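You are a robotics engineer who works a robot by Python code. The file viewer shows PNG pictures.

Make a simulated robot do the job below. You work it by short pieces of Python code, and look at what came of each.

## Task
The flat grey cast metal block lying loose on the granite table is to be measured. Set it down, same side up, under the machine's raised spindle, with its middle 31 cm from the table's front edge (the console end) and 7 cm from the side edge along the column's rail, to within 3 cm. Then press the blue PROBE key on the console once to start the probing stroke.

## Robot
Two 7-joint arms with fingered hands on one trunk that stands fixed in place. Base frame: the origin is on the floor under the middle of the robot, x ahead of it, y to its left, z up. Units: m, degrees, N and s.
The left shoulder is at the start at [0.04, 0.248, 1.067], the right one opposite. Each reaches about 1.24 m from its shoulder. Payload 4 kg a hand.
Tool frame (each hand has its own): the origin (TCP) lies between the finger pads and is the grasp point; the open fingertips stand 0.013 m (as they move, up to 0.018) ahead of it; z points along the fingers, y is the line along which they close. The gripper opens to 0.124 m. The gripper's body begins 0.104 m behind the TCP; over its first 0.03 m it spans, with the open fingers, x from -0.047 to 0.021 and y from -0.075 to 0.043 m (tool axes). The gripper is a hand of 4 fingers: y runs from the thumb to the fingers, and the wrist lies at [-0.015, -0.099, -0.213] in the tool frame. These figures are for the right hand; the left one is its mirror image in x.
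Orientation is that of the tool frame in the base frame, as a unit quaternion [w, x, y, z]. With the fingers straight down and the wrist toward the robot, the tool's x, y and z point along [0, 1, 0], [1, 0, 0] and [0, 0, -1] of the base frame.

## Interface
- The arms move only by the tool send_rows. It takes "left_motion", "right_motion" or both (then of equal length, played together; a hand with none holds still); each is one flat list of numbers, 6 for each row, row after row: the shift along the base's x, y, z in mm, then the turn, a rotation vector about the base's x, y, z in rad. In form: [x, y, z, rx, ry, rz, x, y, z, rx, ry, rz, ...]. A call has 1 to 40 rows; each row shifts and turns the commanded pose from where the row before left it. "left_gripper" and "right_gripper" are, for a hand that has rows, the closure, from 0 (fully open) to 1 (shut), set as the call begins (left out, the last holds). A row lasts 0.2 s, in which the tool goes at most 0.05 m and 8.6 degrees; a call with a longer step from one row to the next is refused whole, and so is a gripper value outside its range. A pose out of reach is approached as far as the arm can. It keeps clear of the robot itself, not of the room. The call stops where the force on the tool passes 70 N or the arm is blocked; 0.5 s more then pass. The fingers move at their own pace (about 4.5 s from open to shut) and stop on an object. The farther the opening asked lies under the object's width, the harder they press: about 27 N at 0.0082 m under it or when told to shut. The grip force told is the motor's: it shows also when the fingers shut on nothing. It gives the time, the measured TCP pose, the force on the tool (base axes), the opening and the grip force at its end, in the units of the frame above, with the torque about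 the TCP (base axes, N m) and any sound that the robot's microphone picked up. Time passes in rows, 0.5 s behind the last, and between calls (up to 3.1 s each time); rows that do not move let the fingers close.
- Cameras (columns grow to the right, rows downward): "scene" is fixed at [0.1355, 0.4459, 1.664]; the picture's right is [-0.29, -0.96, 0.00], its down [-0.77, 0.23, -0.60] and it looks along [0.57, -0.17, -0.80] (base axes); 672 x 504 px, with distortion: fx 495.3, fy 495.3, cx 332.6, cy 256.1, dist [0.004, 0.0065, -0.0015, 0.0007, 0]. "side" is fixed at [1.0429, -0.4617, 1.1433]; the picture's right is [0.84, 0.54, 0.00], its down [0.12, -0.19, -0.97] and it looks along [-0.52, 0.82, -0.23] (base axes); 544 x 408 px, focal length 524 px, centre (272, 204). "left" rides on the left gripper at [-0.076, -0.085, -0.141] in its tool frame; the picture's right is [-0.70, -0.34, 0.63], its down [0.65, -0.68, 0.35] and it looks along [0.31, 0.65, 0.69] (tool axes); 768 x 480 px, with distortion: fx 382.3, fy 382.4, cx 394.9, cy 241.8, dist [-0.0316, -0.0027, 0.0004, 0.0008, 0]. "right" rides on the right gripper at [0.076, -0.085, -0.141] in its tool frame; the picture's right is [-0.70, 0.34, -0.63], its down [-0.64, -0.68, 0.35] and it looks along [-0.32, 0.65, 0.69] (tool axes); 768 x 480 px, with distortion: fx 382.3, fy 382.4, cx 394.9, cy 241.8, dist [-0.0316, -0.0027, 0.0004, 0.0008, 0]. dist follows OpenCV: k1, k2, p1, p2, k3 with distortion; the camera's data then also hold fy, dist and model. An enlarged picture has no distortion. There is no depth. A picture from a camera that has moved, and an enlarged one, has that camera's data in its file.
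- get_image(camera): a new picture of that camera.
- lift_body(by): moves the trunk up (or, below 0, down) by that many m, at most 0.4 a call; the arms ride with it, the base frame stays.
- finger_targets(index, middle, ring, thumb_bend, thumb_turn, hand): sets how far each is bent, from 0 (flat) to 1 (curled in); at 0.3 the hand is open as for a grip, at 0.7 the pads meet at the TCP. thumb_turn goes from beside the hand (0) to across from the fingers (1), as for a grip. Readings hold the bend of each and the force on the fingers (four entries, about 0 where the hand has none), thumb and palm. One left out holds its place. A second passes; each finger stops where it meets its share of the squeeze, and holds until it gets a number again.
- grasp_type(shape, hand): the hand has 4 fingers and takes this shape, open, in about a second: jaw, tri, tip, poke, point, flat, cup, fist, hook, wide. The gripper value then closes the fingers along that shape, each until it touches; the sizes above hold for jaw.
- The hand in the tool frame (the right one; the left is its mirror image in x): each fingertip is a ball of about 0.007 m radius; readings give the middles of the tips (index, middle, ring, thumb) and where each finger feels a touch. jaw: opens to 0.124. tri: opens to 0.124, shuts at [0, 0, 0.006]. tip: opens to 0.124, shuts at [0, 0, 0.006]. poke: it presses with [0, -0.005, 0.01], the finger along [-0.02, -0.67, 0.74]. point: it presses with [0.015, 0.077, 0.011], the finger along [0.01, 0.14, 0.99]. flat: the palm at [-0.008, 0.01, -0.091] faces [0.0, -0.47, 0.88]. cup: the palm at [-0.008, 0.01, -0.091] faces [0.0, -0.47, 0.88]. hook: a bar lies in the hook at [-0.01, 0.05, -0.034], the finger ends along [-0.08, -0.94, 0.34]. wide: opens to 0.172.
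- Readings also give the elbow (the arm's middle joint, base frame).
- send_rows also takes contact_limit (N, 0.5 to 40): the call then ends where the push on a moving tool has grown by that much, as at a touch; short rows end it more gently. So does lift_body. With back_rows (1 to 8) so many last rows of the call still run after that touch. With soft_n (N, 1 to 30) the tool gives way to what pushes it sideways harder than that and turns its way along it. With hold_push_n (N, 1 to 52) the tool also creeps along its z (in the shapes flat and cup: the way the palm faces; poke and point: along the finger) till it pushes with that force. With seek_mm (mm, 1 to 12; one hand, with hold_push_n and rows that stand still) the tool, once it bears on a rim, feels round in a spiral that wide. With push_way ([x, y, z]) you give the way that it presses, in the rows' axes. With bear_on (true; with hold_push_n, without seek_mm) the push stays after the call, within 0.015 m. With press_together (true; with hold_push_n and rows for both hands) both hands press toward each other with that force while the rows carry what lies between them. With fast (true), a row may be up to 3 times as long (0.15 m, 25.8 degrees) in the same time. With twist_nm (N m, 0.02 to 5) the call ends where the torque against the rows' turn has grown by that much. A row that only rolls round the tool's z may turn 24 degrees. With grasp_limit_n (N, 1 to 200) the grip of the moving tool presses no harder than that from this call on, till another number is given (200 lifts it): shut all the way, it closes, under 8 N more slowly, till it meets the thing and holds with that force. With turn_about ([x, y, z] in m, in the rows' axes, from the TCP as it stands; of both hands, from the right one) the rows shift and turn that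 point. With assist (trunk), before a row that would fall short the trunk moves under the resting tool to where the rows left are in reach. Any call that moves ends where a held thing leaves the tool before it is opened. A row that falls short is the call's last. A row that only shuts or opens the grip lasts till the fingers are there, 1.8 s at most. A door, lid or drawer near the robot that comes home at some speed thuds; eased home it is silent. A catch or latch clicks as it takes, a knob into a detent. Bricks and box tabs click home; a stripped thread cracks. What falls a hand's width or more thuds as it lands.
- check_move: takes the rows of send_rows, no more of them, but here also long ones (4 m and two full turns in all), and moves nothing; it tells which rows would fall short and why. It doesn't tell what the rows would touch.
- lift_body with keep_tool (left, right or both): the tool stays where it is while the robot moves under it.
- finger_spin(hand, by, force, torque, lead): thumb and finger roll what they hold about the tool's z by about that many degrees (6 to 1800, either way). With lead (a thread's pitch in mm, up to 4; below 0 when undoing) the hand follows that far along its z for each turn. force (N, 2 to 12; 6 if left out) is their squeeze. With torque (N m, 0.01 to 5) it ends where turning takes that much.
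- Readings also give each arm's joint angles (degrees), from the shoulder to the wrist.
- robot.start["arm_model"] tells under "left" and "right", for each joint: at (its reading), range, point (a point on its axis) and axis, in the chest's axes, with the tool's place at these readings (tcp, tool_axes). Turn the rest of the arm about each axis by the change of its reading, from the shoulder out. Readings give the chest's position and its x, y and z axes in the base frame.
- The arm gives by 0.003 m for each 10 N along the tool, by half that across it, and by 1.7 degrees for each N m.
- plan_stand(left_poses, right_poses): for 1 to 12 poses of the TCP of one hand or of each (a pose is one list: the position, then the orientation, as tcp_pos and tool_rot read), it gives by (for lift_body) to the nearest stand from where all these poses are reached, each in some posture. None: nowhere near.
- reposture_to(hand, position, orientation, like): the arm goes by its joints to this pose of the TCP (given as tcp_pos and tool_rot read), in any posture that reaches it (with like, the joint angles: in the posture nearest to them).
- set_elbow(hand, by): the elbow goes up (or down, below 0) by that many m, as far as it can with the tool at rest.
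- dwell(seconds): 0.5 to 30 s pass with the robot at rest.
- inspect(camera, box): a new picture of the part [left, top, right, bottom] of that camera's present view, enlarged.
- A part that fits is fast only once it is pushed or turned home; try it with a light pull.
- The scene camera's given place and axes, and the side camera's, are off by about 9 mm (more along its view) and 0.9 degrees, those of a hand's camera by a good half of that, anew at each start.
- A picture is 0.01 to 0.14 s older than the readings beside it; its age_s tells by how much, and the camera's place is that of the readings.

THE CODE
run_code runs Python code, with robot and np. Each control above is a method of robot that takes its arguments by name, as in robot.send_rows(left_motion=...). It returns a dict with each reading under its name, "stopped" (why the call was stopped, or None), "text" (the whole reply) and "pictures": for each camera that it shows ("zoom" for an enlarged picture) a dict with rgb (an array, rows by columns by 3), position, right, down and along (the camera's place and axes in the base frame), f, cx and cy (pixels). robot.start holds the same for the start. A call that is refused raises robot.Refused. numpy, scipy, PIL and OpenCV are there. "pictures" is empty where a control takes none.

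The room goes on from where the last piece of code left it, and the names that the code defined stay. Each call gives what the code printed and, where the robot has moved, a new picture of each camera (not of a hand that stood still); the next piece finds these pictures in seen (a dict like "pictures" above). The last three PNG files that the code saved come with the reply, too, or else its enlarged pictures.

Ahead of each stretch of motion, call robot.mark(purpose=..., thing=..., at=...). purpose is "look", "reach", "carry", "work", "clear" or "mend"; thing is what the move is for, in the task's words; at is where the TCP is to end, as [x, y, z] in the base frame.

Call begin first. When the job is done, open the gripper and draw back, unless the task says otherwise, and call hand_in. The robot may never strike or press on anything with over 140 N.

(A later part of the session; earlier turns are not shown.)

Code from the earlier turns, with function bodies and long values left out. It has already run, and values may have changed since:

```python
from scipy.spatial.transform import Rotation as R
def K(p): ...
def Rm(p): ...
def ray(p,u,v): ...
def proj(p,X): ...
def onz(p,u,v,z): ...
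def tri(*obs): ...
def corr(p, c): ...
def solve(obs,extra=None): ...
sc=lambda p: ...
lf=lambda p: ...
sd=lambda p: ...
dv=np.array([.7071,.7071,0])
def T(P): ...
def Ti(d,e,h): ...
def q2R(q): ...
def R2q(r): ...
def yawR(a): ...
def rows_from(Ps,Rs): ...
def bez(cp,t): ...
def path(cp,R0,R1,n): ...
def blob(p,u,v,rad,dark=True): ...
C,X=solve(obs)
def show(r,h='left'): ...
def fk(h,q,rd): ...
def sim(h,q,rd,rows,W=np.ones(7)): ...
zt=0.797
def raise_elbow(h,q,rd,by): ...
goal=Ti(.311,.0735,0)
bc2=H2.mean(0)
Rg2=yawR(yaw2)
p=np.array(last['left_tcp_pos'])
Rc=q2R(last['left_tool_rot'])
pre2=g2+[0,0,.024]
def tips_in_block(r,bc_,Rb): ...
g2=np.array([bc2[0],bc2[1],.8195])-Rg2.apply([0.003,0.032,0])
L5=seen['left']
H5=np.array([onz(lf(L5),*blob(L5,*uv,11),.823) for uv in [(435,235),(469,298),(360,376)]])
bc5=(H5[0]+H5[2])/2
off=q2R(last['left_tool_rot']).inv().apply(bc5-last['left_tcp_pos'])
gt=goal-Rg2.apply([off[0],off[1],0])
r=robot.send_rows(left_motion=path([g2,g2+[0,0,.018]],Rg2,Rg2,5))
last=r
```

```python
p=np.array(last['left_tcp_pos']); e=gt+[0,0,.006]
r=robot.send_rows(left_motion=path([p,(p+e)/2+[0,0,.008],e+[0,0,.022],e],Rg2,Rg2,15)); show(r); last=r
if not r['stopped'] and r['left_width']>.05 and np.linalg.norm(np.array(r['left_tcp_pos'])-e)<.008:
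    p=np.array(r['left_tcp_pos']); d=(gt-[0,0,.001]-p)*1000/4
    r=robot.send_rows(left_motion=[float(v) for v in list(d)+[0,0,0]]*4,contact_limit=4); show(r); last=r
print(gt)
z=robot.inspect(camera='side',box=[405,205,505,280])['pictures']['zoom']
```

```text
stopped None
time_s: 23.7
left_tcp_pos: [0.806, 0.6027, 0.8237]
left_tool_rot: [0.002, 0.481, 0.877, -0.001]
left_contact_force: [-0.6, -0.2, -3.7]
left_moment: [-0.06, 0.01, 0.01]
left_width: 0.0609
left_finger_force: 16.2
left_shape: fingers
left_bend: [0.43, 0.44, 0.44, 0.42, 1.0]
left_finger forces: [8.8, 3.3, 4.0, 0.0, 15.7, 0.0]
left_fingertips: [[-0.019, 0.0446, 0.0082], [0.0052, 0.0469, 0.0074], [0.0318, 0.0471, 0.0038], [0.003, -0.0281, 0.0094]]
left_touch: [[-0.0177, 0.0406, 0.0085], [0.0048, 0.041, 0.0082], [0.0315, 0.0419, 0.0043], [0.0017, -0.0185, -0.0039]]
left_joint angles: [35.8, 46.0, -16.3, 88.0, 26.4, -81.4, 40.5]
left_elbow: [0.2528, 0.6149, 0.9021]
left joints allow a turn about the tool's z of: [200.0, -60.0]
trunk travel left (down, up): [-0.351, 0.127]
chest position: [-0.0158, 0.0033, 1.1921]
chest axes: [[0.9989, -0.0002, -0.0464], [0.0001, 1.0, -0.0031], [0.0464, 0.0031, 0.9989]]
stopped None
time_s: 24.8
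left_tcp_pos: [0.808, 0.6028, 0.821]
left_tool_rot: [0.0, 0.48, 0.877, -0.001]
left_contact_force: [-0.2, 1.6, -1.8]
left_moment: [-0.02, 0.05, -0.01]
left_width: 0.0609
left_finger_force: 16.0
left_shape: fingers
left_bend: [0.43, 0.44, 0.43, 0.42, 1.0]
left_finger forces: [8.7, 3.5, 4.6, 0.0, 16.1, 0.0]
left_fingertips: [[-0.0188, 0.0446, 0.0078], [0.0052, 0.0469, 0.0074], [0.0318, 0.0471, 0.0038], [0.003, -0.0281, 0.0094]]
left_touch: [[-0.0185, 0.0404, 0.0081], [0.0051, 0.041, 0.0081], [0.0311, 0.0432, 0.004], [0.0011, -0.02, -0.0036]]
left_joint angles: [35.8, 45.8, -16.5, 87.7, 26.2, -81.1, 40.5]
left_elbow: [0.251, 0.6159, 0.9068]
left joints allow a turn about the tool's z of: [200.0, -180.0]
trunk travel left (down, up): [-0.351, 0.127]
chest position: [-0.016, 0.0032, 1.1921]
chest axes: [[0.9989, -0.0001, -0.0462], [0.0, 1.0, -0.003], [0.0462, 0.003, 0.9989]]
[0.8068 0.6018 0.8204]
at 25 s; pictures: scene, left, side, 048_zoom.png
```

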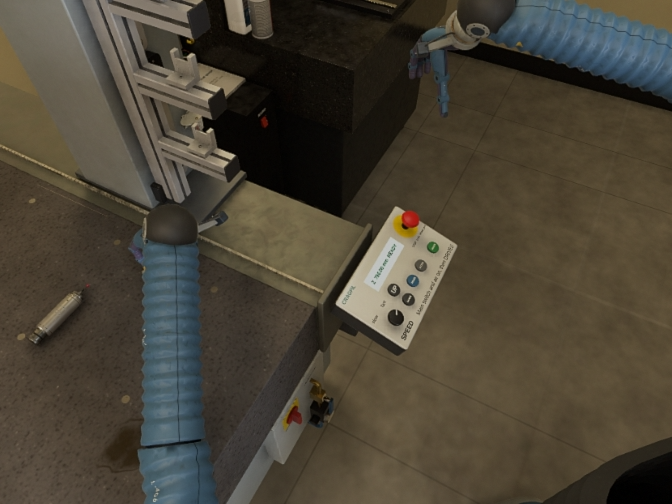

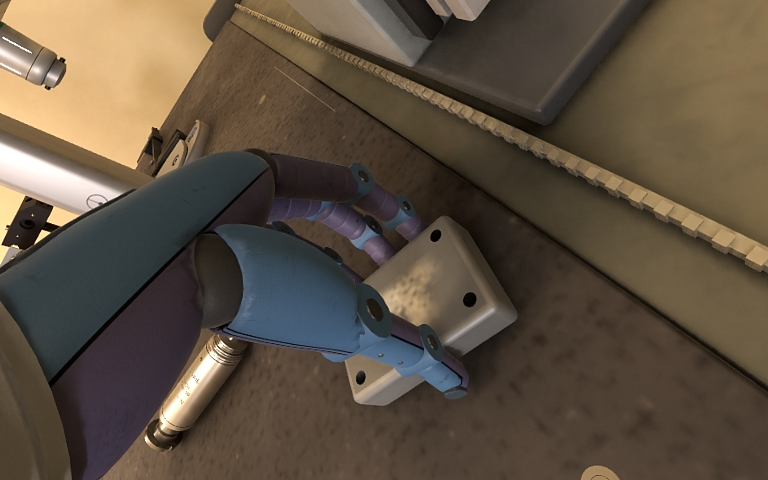

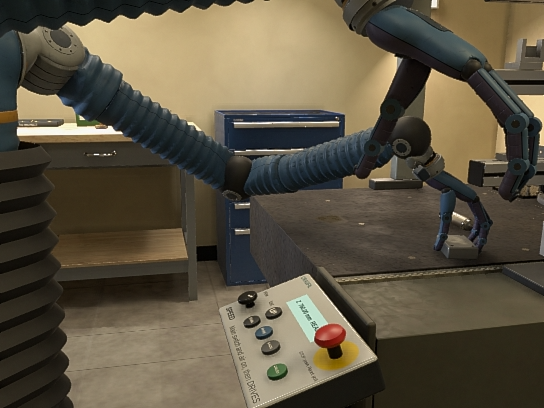

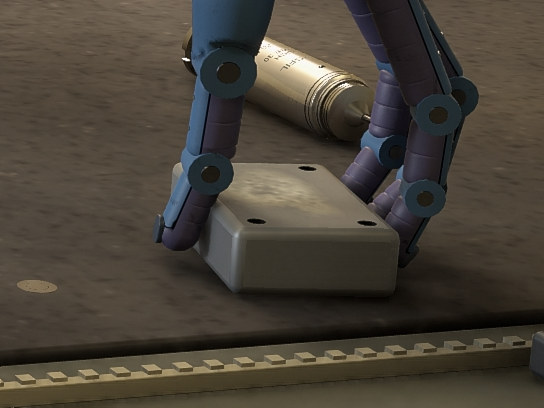

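```python
home=np.array([.56,.66,.99])
robot.mark(purpose='clear',thing='flat grey cast metal block',at=[float(v) for v in home])
r=robot.send_rows(left_motion=[0]*6,left_gripper=0.0); show(r); last=r
z=robot.inspect(camera='side',box=[405,205,505,280])['pictures']['zoom']
```

```text
stopped None
time_s: 26.6
left_tcp_pos: [0.8072, 0.602, 0.8201]
left_tool_rot: [0.003, 0.481, 0.877, 0.0]
left_contact_force: [-0.9, -0.9, -0.6]
left_mean force: [0.08, 0.17, 0.19]
left_moment: [-0.01, 0.01, 0.03]
left_width: 0.1236
left_finger_force: 0.0
left_shape: jaw
left_bend: [0.3, 0.3, 0.3, 0.3, 0.98]
left_finger forces: [0.1, 0.0, 0.0, 0.0, 0.0, 0.0]
left_fingertips: [[-0.0081, 0.0691, 0.0047], [0.0089, 0.0692, 0.0042], [0.026, 0.0696, 0.0006], [0.0002, -0.0688, 0.0011]]
left_joint angles: [35.7, 45.7, -16.5, 87.6, 26.1, -80.9, 40.5]
left_elbow: [0.2545, 0.6104, 0.9033]
left joints allow a turn about the tool's z of: [200.0, -180.0]
trunk travel left (down, up): [-0.351, 0.127]
chest position: [-0.0161, 0.0031, 1.1921]
chest axes: [[0.9989, -0.0001, -0.0461], [0.0, 1.0, -0.0029], [0.0461, 0.0029, 0.9989]]
at 27 s; pictures: scene, left, side, 051_zoom.png
```

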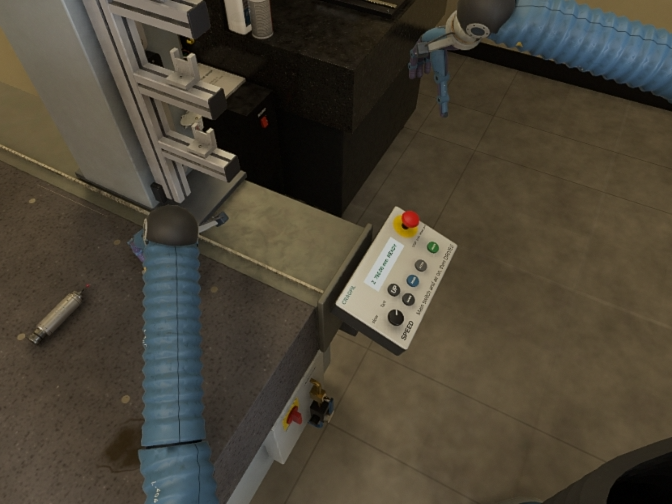

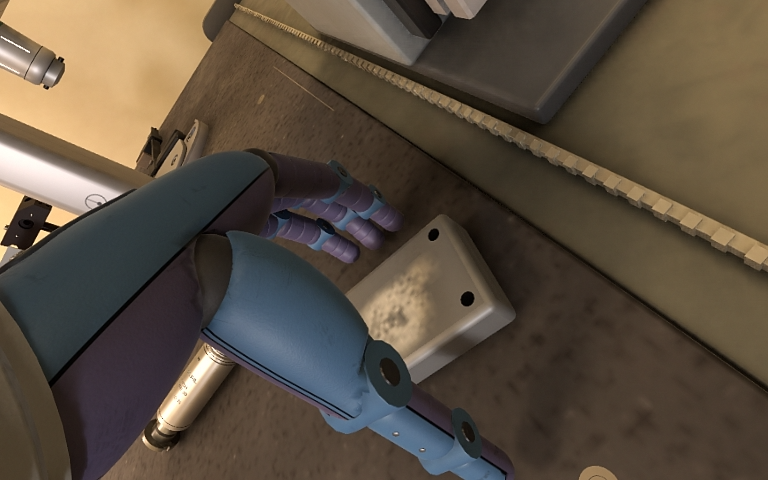

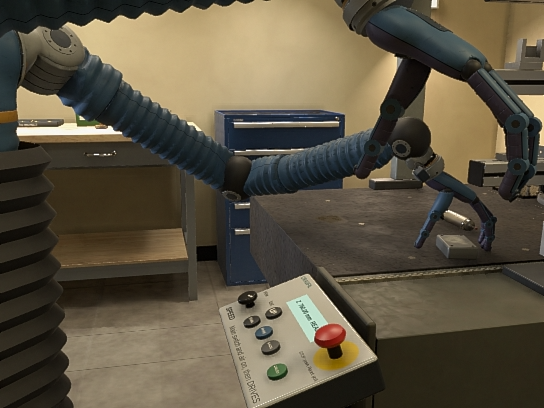

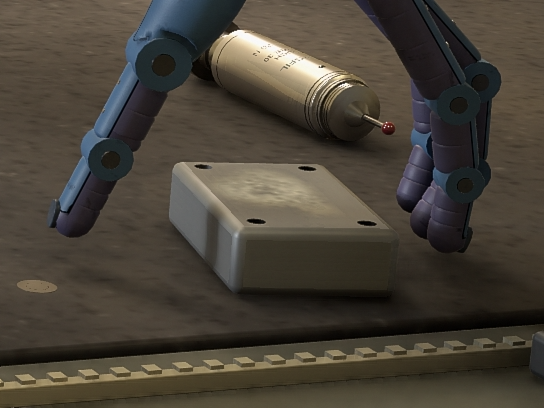

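```python
L6=seen['left']
a,b=[onz(lf(L6),*blob(L6,*uv,11),.823) for uv in [(433,234),(467,298)]]
s=(a-b)/np.linalg.norm(a-b); c=(a+b)/2+.035*np.array([-s[1],s[0],0]); print('block',T(c),'edge',T(onz(lf(L6),620,285,zt)))
p=np.array(last['left_tcp_pos']); home=np.array([.54,.62,.97])
rowsL=path([p,p+[0,0,.10],p+[-.06,0.01,.14],home],Rg2,Rg2,12)
for q,pts in sim('left',last['left_joint angles'],last,rowsL)[1::2]: print('  ',q.round(0),T(pts[3]))
print(np.linalg.norm(np.array(rowsL).reshape(-1,6)[:,:3],axis=1).max())
key=X['probe'].copy()
Kp=np.array([X[n] for n in ['probe','datum','drives','up','down']]); nrm=np.linalg.svd(Kp-Kp.mean(0))[2][2]; nrm*=np.sign(nrm[2]); print(key,nrm)
fd=np.array([.01,.14,.99]); fd/=np.linalg.norm(fd); ft=np.array([.015,.077,.011])
pr=np.array(last['right_tcp_pos']); Rr0=q2R(last['right_tool_rot'])
def pressR(yw,extra=6):
    R1=yawR(yw); v=R1.apply(R.from_euler('x',extra,degrees=True).apply(fd)); ax=np.cross(v,-nrm)
    return R.from_rotvec(ax/np.linalg.norm(ax)*np.arccos(v@-nrm))*R1
for yw in [0,20,40]:
    Rp=pressR(yw); tcp=key+nrm*.04-Rp.apply(ft)
    o=sim('right',last['right_joint angles'],last,path([pr,tcp],Rr0,Rp,4))
    print(yw,tcp,o[-1][0].round(0),o[-1][1][3],'fist clr',(Rp.apply(np.array([[0,.04,-.014],[0,-.03,-.014]])-ft))@nrm)
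```

```text
block [0.3076 0.0746 0.0263] edge [0.246  0.0019 0.0003]
   [ 37.  46. -16.  89.  27. -83.  40.] [-0.081   0.4721  0.1149]
   [ 38.  48. -15.  92.  29. -87.  40.] [-0.0745  0.4814  0.1285]
   [ 36.  51. -12.  98.  32. -91.  41.] [-0.0764  0.5142  0.1403]
   [ 28.  57.  -5. 107.  37. -94.  44.] [-0.0938  0.5761  0.1519]
   [ 13.  61.   9. 117.  41. -95.  46.] [-0.1297  0.6465  0.1606]
   [  2.  60.  22. 124.  43. -98.  45.] [-0.1658  0.6795  0.1453]
42.50970644011577
[0.6579 0.1252 0.7832] [-0.2158 -0.2198  0.9514]
0 [0.5719 0.1005 0.8147] [  69.   26.  -91.  124. -163.   88.  -79.] [ 0.4611 -0.4426  0.9957] fist clr [0.0265 0.029 ]
20 [0.582  0.0758 0.8112] [  68.   33.  -90.  125. -163.   72.  -98.] [ 0.4343 -0.4982  1.    ] fist clr [0.0265 0.029 ]
40 [0.5998 0.0555 0.8106] [  68.   38.  -88.  123. -156.   54. -120.] [ 0.4137 -0.5377  1.0121] fist clr [0.0265 0.029 ]
at 27 s; pictures: none, as the robot has not moved
```

```python
robot.mark(purpose='clear',thing='flat grey cast metal block',at=[float(v) for v in home])
r=robot.send_rows(left_motion=rowsL); print(r['stopped'],r['left_tcp_pos'],r['left_elbow']); last=r
pr=np.array(last['right_tcp_pos']); Rr0=q2R(last['right_tool_rot'])
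Rp=pressR(42,6); tk=key-Rp.apply(ft); prek=tk+nrm*.035
rowsR=path([pr,prek+nrm*.17+[.05,0,0],prek],Rr0,Rp,15)
ck=robot.check_move(right_motion=rowsR+rows_from([prek,tk-nrm*.01],[Rp,Rp]))['text']; print(ck)
if not r['stopped'] and ck.startswith('every row is in reach'):
    robot.mark(purpose='reach',thing='blue PROBE key',at=[float(v) for v in tk])
    r=robot.grasp_type(shape='point',hand='right')
    r=robot.send_rows(right_motion=rowsR); show(r,'right'); last=r; print(prek)
    z=robot.inspect(camera='side',box=[205,270,325,360])['pictures']['zoom']
```

```text
None [0.5407, 0.6195, 0.9682] [0.0476, 0.7026, 0.9477]
every row is in reach
right fingertips at the last pose, as now bent (base frame): [[0.656, 0.115, 0.779], [0.667, 0.102, 0.779], [0.678, 0.089, 0.784], [0.561, 0.02, 0.745]]
stopped None
time_s: 35.3
right_tcp_pos: [0.6031, 0.0525, 0.8077]
right_tool_rot: [0.051, 0.406, 0.904, 0.126]
right_contact_force: [0.0, -0.3, -0.4]
right_moment: [0.0, 0.0, -0.03]
right_width: 0.0
right_finger_force: 0.1
right_shape: point
right_bend: [0.25, 1.0, 1.0, 1.0, 0.89]
right_finger forces: [0.0, 0.0, 0.0, 0.0, 0.0, 0.0]
right_fingertips: [[0.0146, 0.0774, 0.0052], [-0.0098, -0.0111, -0.07], [-0.0242, -0.0143, -0.0752], [0.0189, 0.0479, -0.0317]]
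right_joint angles: [68.6, 37.7, -89.3, 121.9, -155.8, 52.4, -121.4]
right_elbow: [0.4138, -0.5382, 1.0179]
right joints allow a turn about the tool's z of: [360.0, -60.0]
trunk travel left (down, up): [-0.351, 0.127]
chest position: [-0.017, 0.0035, 1.1932]
chest axes: [[0.999, -0.0001, -0.0441], [0.0, 1.0, -0.0024], [0.0441, 0.0024, 0.999]]
[0.603  0.0549 0.8059]
at 35 s; pictures: scene, right, left, side, 057_zoom.png
```

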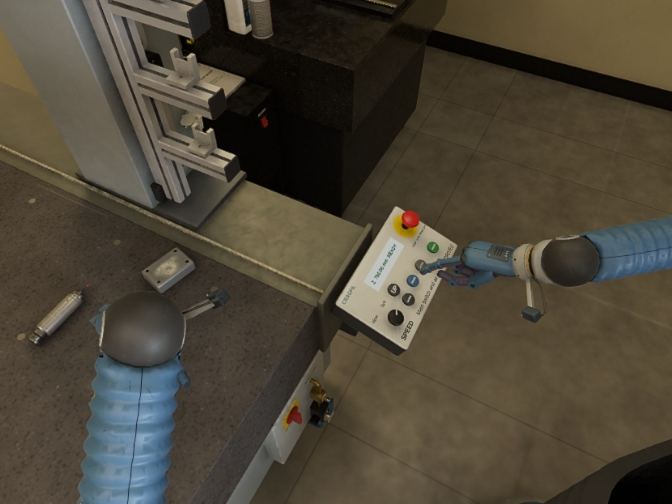

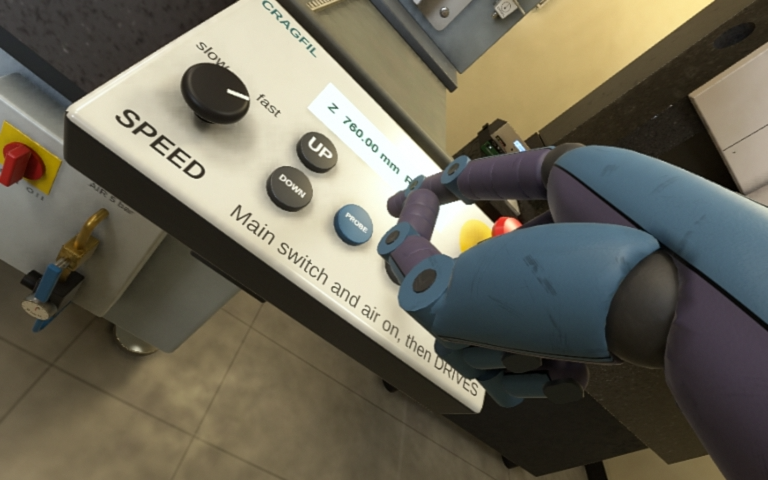

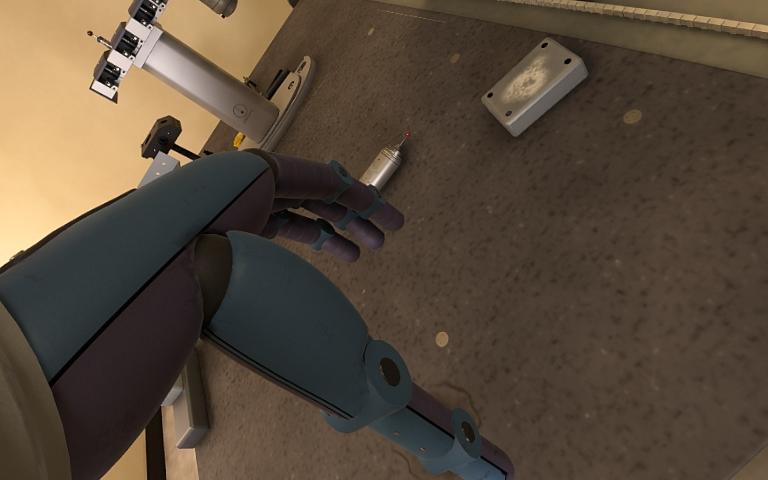

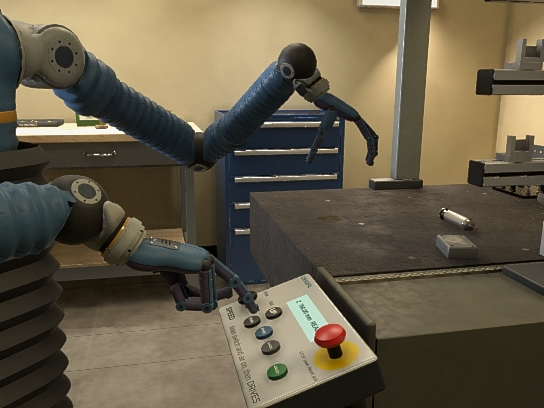

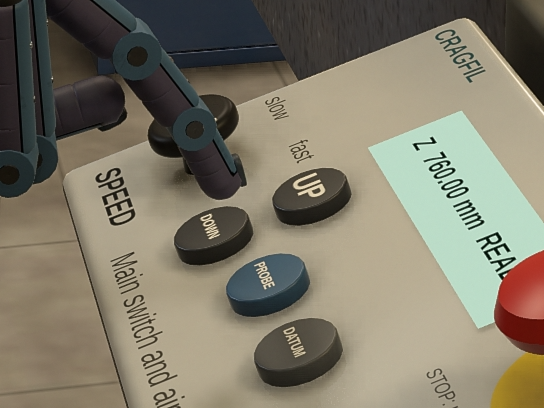

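```python
R1=seen['right']; zs3=z
zc3=robot.inspect(camera='scene',box=[380,240,470,308])['pictures']['zoom']
zr=robot.inspect(camera='right',box=[300,160,460,260])['pictures']['zoom']
zr2=robot.inspect(camera='right',box=[0,100,200,340])['pictures']['zoom']
tip=np.array(last['right_tcp_pos'])+q2R(last['right_tool_rot']).apply(last['right_fingertips'][0])
print(tip,key)
for n,p_ in [('side',sd(zs3)),('scene',sc(zc3)),('right',zr)]: print(n,proj(p_,[tip,key]))
```

```text
[0.6502 0.1138 0.8237] [0.6579 0.1252 0.7832]
side [[226.3444 169.0816]
 [265.8761 277.5798]]
scene [[315.1584 228.6898]
 [247.8503 298.5954]]
right [[503.05   235.3423]
 [294.9385 335.8397]]
at 35 s; pictures: 059_zoom.png, 060_zoom.png, 061_zoom.png
```

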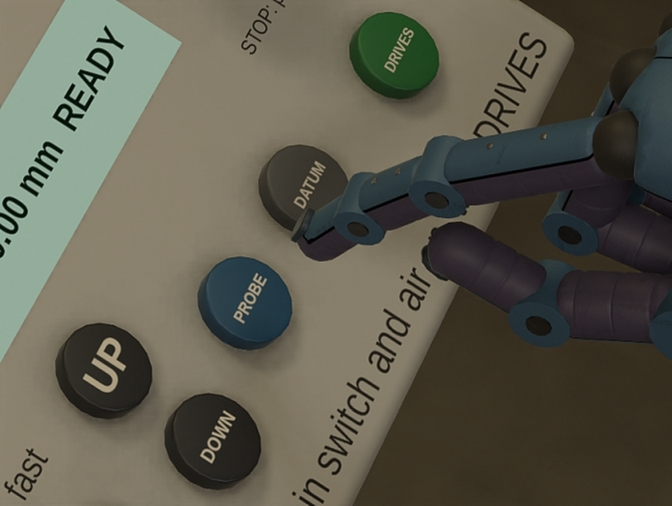

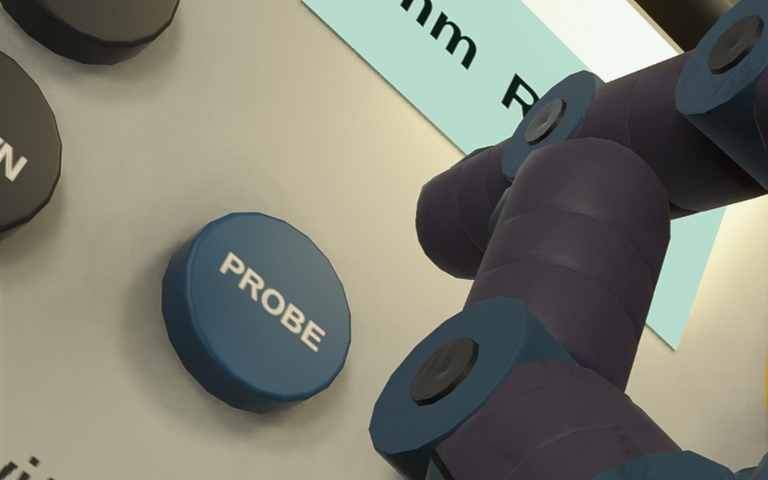

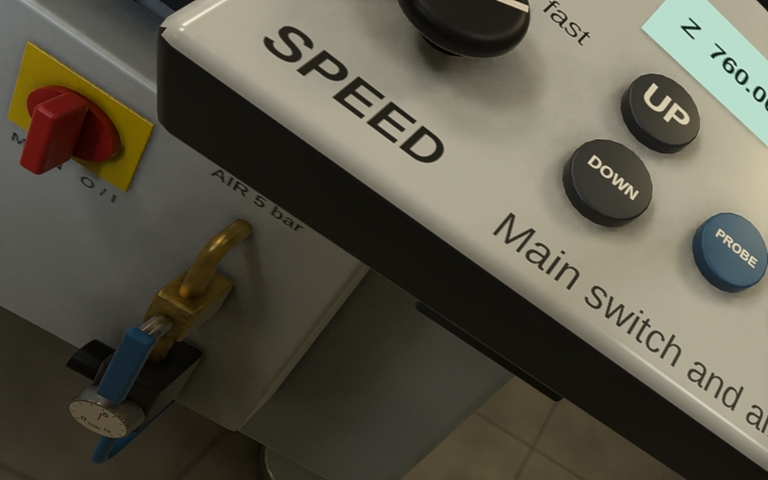

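```python
t_,e1=tri((sd(zs3),222,179),(sc(zc3),320,238)); k_,e2=tri((sd(zs3),266,279),(sc(zc3),249,299))
print(t_,k_,k_-t_,e1,e2)
t2,e1=tri((sd(zs3),222,179),(sc(zc3),320,238),(zr,478,218)); k2,e2=tri((sd(zs3),266,279),(sc(zc3),249,299),(zr,268,306))
dk=k2-t2; print(dk,e1,e2); print('along',dk@nrm,'lateral',dk-nrm*(dk@nrm))
zb2=robot.inspect(camera='scene',box=[120,235,220,310])['pictures']['zoom']
L7=seen['left']
Hh=np.array([onz(lf(L7),*blob(L7,*uv,6),.823) for uv in [(544,45),(567,60),(509,114),(490,95)]]); print(T(Hh.mean(0)))
```

```text
[0.6491 0.1126 0.8203] [0.658  0.1249 0.7828] [ 0.0089  0.0123 -0.0375] [np.float64(0.00020090084376046704), np.float64(0.0002009008437604261)] [np.float64(0.00010386140254025578), np.float64(0.00010386140254019309)]
[ 0.0083  0.0129 -0.0386] [np.float64(0.002023493303112213), np.float64(0.001480651339011045), np.float64(0.002540383818400759)] [np.float64(0.0015801477822039388), np.float64(0.0025208771623919006), np.float64(0.002896718797094451)]
along -0.04130878772534981 lateral [-0.0006  0.0038  0.0007]
[0.3093 0.0755 0.0263]
at 35 s; pictures: 062_zoom.png
```

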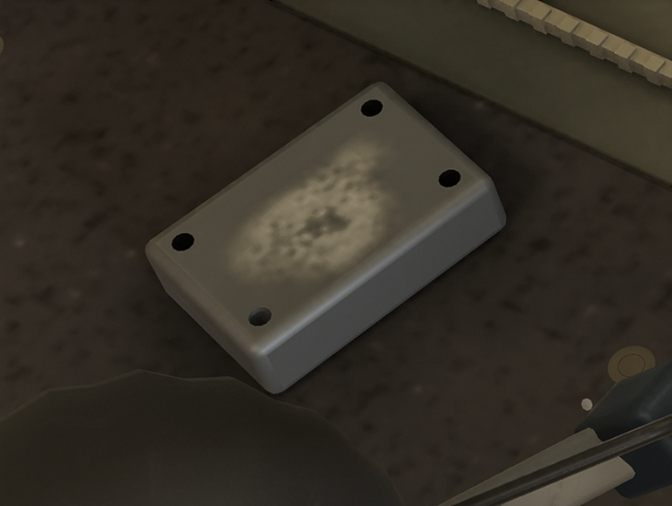

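```python
lat=np.array([-.3,2.8,.6])
rows=[]
for i in range(6): rows+=list(-nrm*5+lat/6)+[0,0,0]
for i in range(11): rows+=list(-nrm*1.5)+[0,0,0]
for s in [10,16,14]: rows+=list(nrm*s)+[0,0,0]
robot.mark(purpose='work',thing='blue PROBE key',at=[float(v) for v in tk-nrm*.004])
r=robot.send_rows(right_motion=[float(v) for v in rows],contact_limit=8,back_rows=3); show(r,'right'); last=r
z=robot.inspect(camera='scene',box=[335,200,465,350])['pictures']['zoom']
```

```text
stopped None
time_s: 40.0
right_tcp_pos: [0.6003, 0.0568, 0.81]
right_tool_rot: [0.053, 0.404, 0.904, 0.13]
right_contact_force: [-0.8, 0.3, 0.8]
right_moment: [0.01, -0.03, -0.04]
right_width: 0.1161
right_finger_force: 0.0
right_shape: point
right_bend: [0.25, 1.0, 1.0, 1.0, 0.89]
right_finger forces: [0.0, 0.1, 0.1, 0.0, 0.0, 0.0]
right_fingertips: [[0.0146, 0.0769, 0.0041], [-0.0098, -0.0111, -0.07], [-0.0242, -0.0143, -0.0752], [0.0189, 0.0479, -0.0317]]
right_joint angles: [68.2, 37.4, -88.9, 122.1, -156.4, 52.8, -121.4]
right_elbow: [0.418, -0.5339, 1.0141]
right joints allow a turn about the tool's z of: [360.0, -60.0]
a touch in row 16; it went on from row 18
trunk travel left (down, up): [-0.35, 0.128]
chest position: [-0.0172, 0.0035, 1.1932]
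chest axes: [[0.999, 0.0, -0.044], [-0.0001, 1.0, -0.0024], [0.044, 0.0024, 0.999]]
heard: click
at 40 s; pictures: scene, right, side, 064_zoom.png
```

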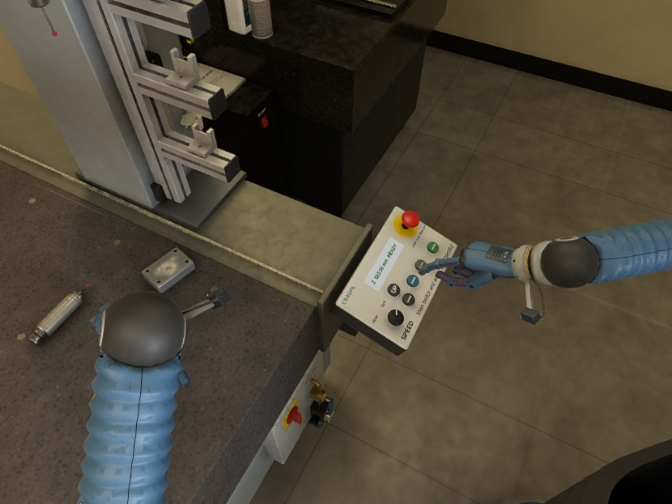

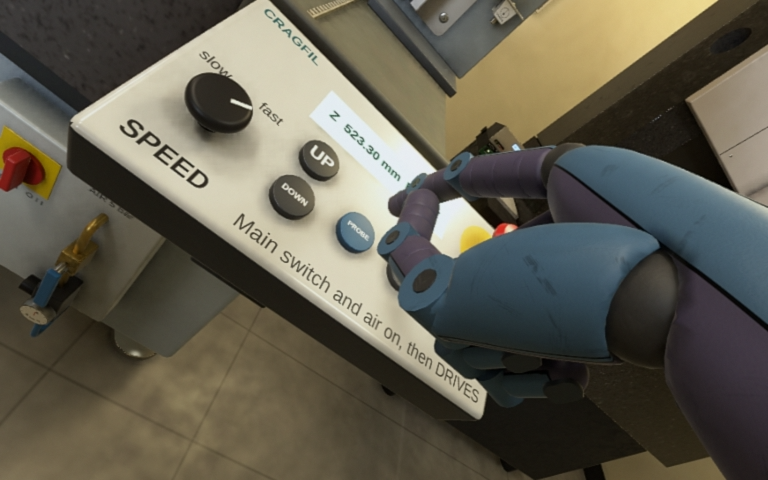

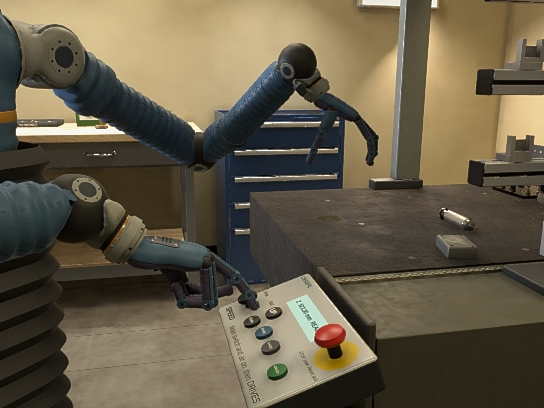

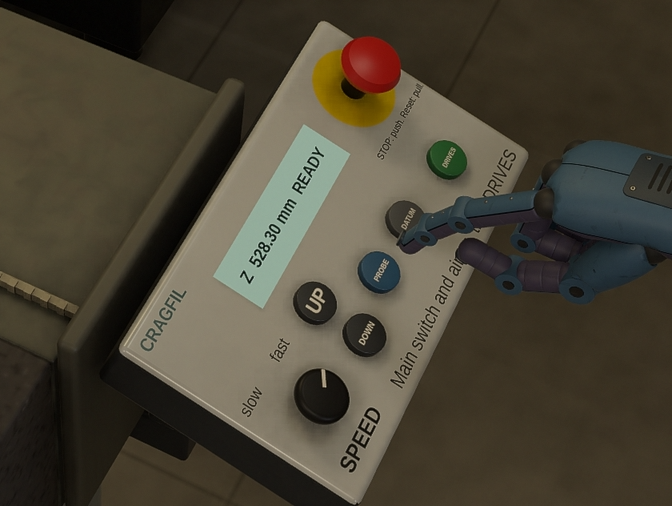

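```python
p=np.array(last['right_tcp_pos']); e=p+nrm*.13-dv*.04
robot.mark(purpose='clear',thing='blue PROBE key',at=[float(v) for v in e])
r=robot.send_rows(right_motion=path([p,p+nrm*.07,e],Rp,Rp,6)); print(r['stopped'],r['text'][-200:])
r=robot.grasp_type(shape='jaw',hand='right'); print(r['text']); last=r
z=robot.inspect(camera='scene',box=[335,200,465,350])['pictures']['zoom']
z=robot.inspect(camera='side',box=[380,150,544,280])['pictures']['zoom']
```

```text
None  tool's z of: [320.0, -40.0]
trunk travel left (down, up): [-0.35, 0.128]
chest position: [-0.0174, 0.0024, 1.192]
chest axes: [[0.999, 0.0, -0.0445], [-0.0001, 1.0, -0.0019], [0.0445, 0.0019, 0.999]]
time_s: 42.9
left_tcp_pos: [0.5406, 0.6195, 0.9684]
left_tool_rot: [0.002, 0.482, 0.876, 0.0]
left_contact_force: [0.4, 0.5, 0.0]
left_moment: [0.01, 0.0, -0.03]
left_width: 0.1236
left_finger_force: 0.1
left_shape: jaw
left_bend: [0.3, 0.3, 0.3, 0.3, 0.98]
left_finger forces: [0.0, 0.1, 0.0, 0.0, 0.1, 0.1]
left_fingertips: [[-0.0081, 0.0691, 0.0047], [0.0089, 0.0692, 0.0042], [0.026, 0.0696, 0.0006], [0.0002, -0.0688, 0.0011]]
left_joint angles: [1.5, 60.3, 21.1, 123.6, 43.1, -96.9, 45.0]
left_elbow: [0.0478, 0.7085, 0.9467]
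right_tcp_pos: [0.5441, -0.0001, 0.9332]
right_tool_rot: [0.052, 0.404, 0.904, 0.129]
right_contact_force: [1.1, 0.3, -0.3]
right_moment: [0.01, -0.03, 0.02]
right_width: 0.1161
right_finger_force: 0.1
right_shape: jaw
right_bend: [0.3, 0.33, 0.38, 0.32, 0.98]
right_finger forces: [0.0, 0.1, 0.0, 0.0, 0.0, 0.0]
right_fingertips: [[0.0076, 0.0685, 0.0048], [-0.0088, 0.0639, 0.006], [-0.0282, 0.0568, 0.0017], [0.0005, -0.0655, 0.0023]]
right_joint angles: [77.3, 45.9, -85.1, 135.9, -144.6, 59.1, -121.3]
right_elbow: [0.3921, -0.5934, 1.0931]
trunk travel left (down, up): [-0.35, 0.128]
chest position: [-0.0173, 0.0025, 1.1921]
chest axes: [[0.999, -0.0001, -0.0445], [0.0, 1.0, -0.002], [0.0445, 0.002, 0.999]]
at 43 s; pictures: scene, right, side, 068_zoom.png, 069_zoom.png
```

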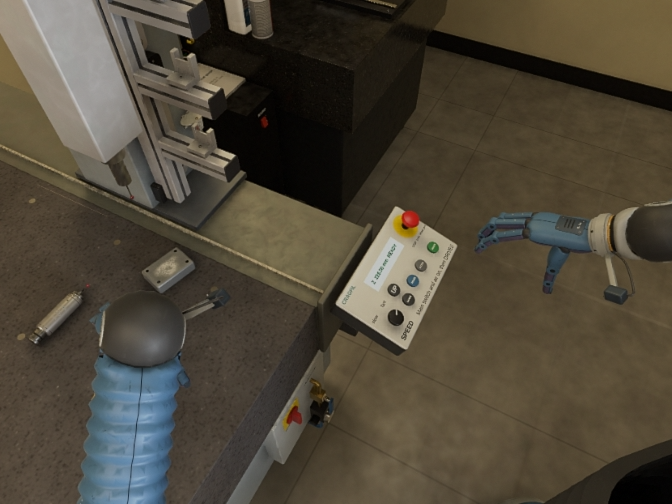

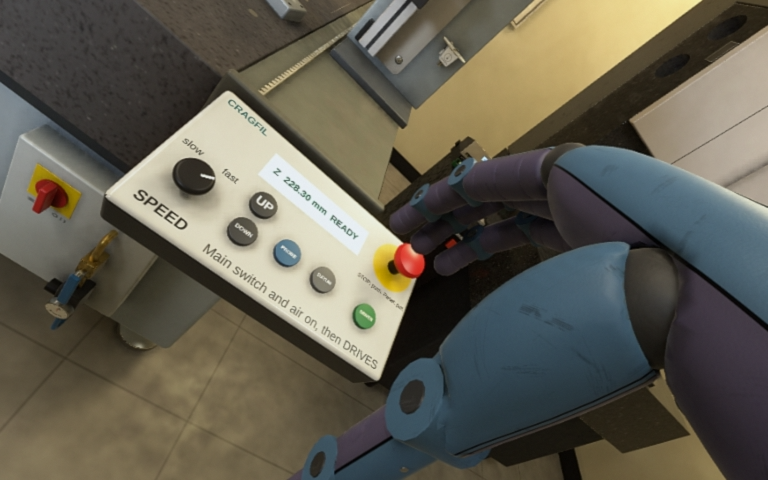

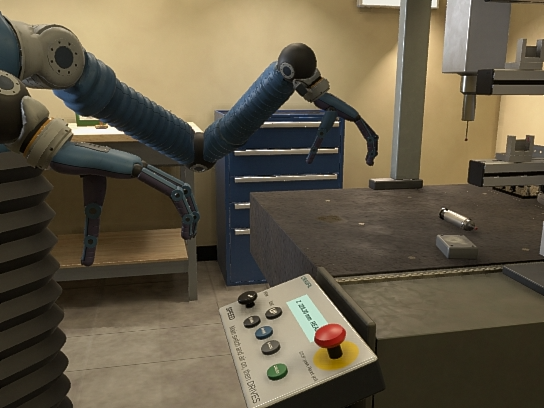

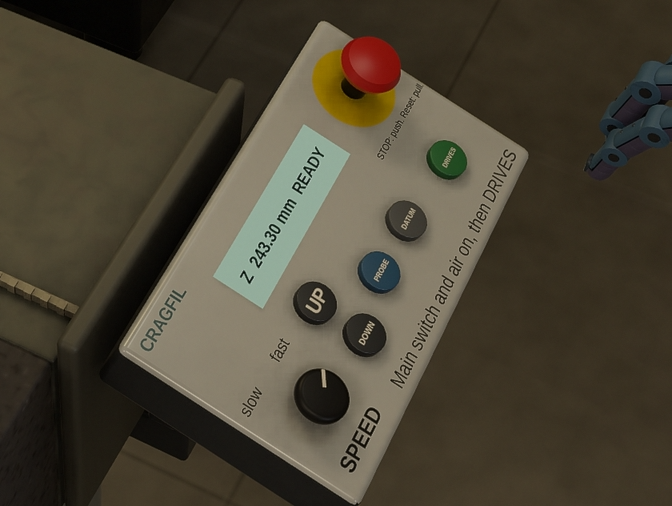

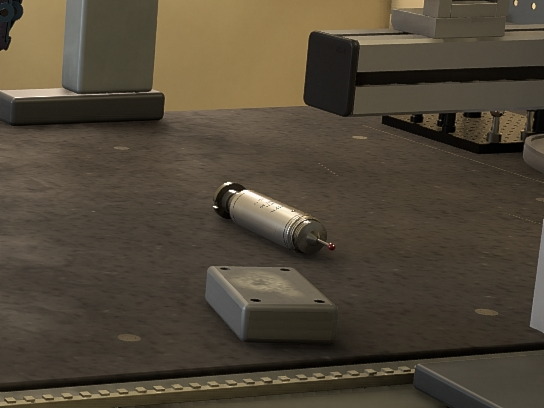

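```python
r=robot.dwell(seconds=3); print(r['text'][-250:])
z=robot.inspect(camera='scene',box=[335,200,465,350])['pictures']['zoom']
z=robot.inspect(camera='side',box=[380,150,544,280])['pictures']['zoom']
```

```text
5.9, -85.1, 135.9, -144.6, 59.2, -121.3]
right_elbow: [0.3921, -0.5934, 1.0931]
trunk travel left (down, up): [-0.35, 0.128]
chest position: [-0.0173, 0.0025, 1.1921]
chest axes: [[0.999, -0.0001, -0.0445], [0.0, 1.0, -0.002], [0.0445, 0.002, 0.999]]
at 48 s; pictures: scene, right, side, 072_zoom.png, 073_zoom.png
```

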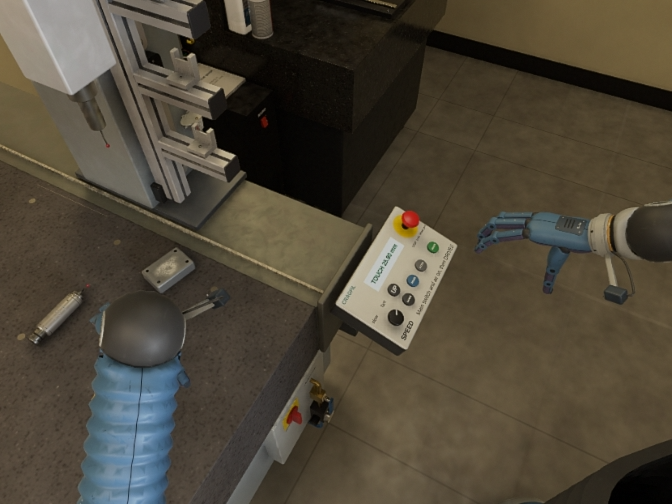

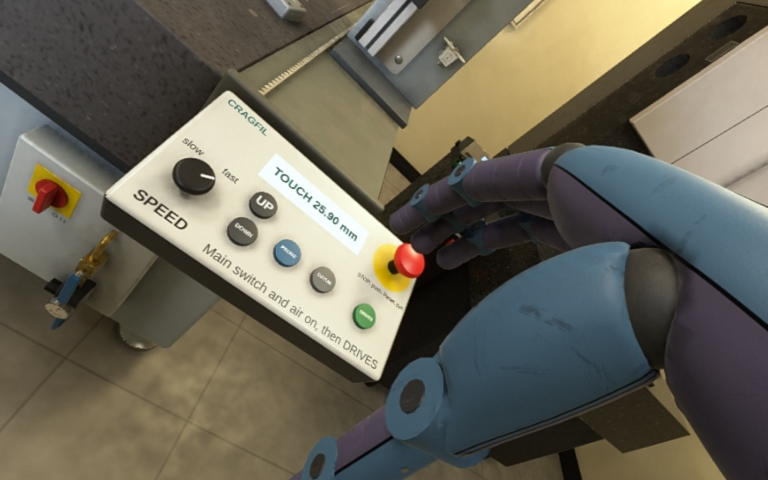

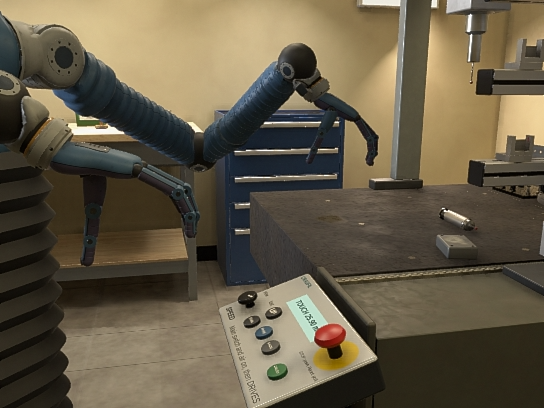

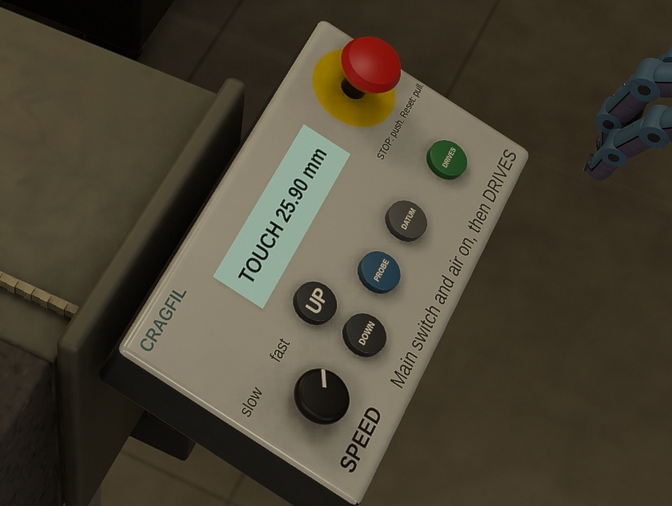

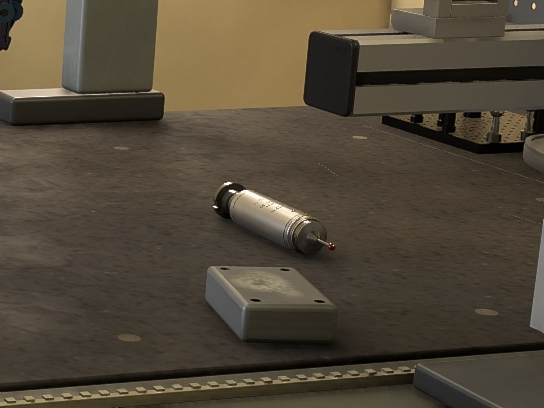

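Request:
hand_in()

```text
Handed in.
```

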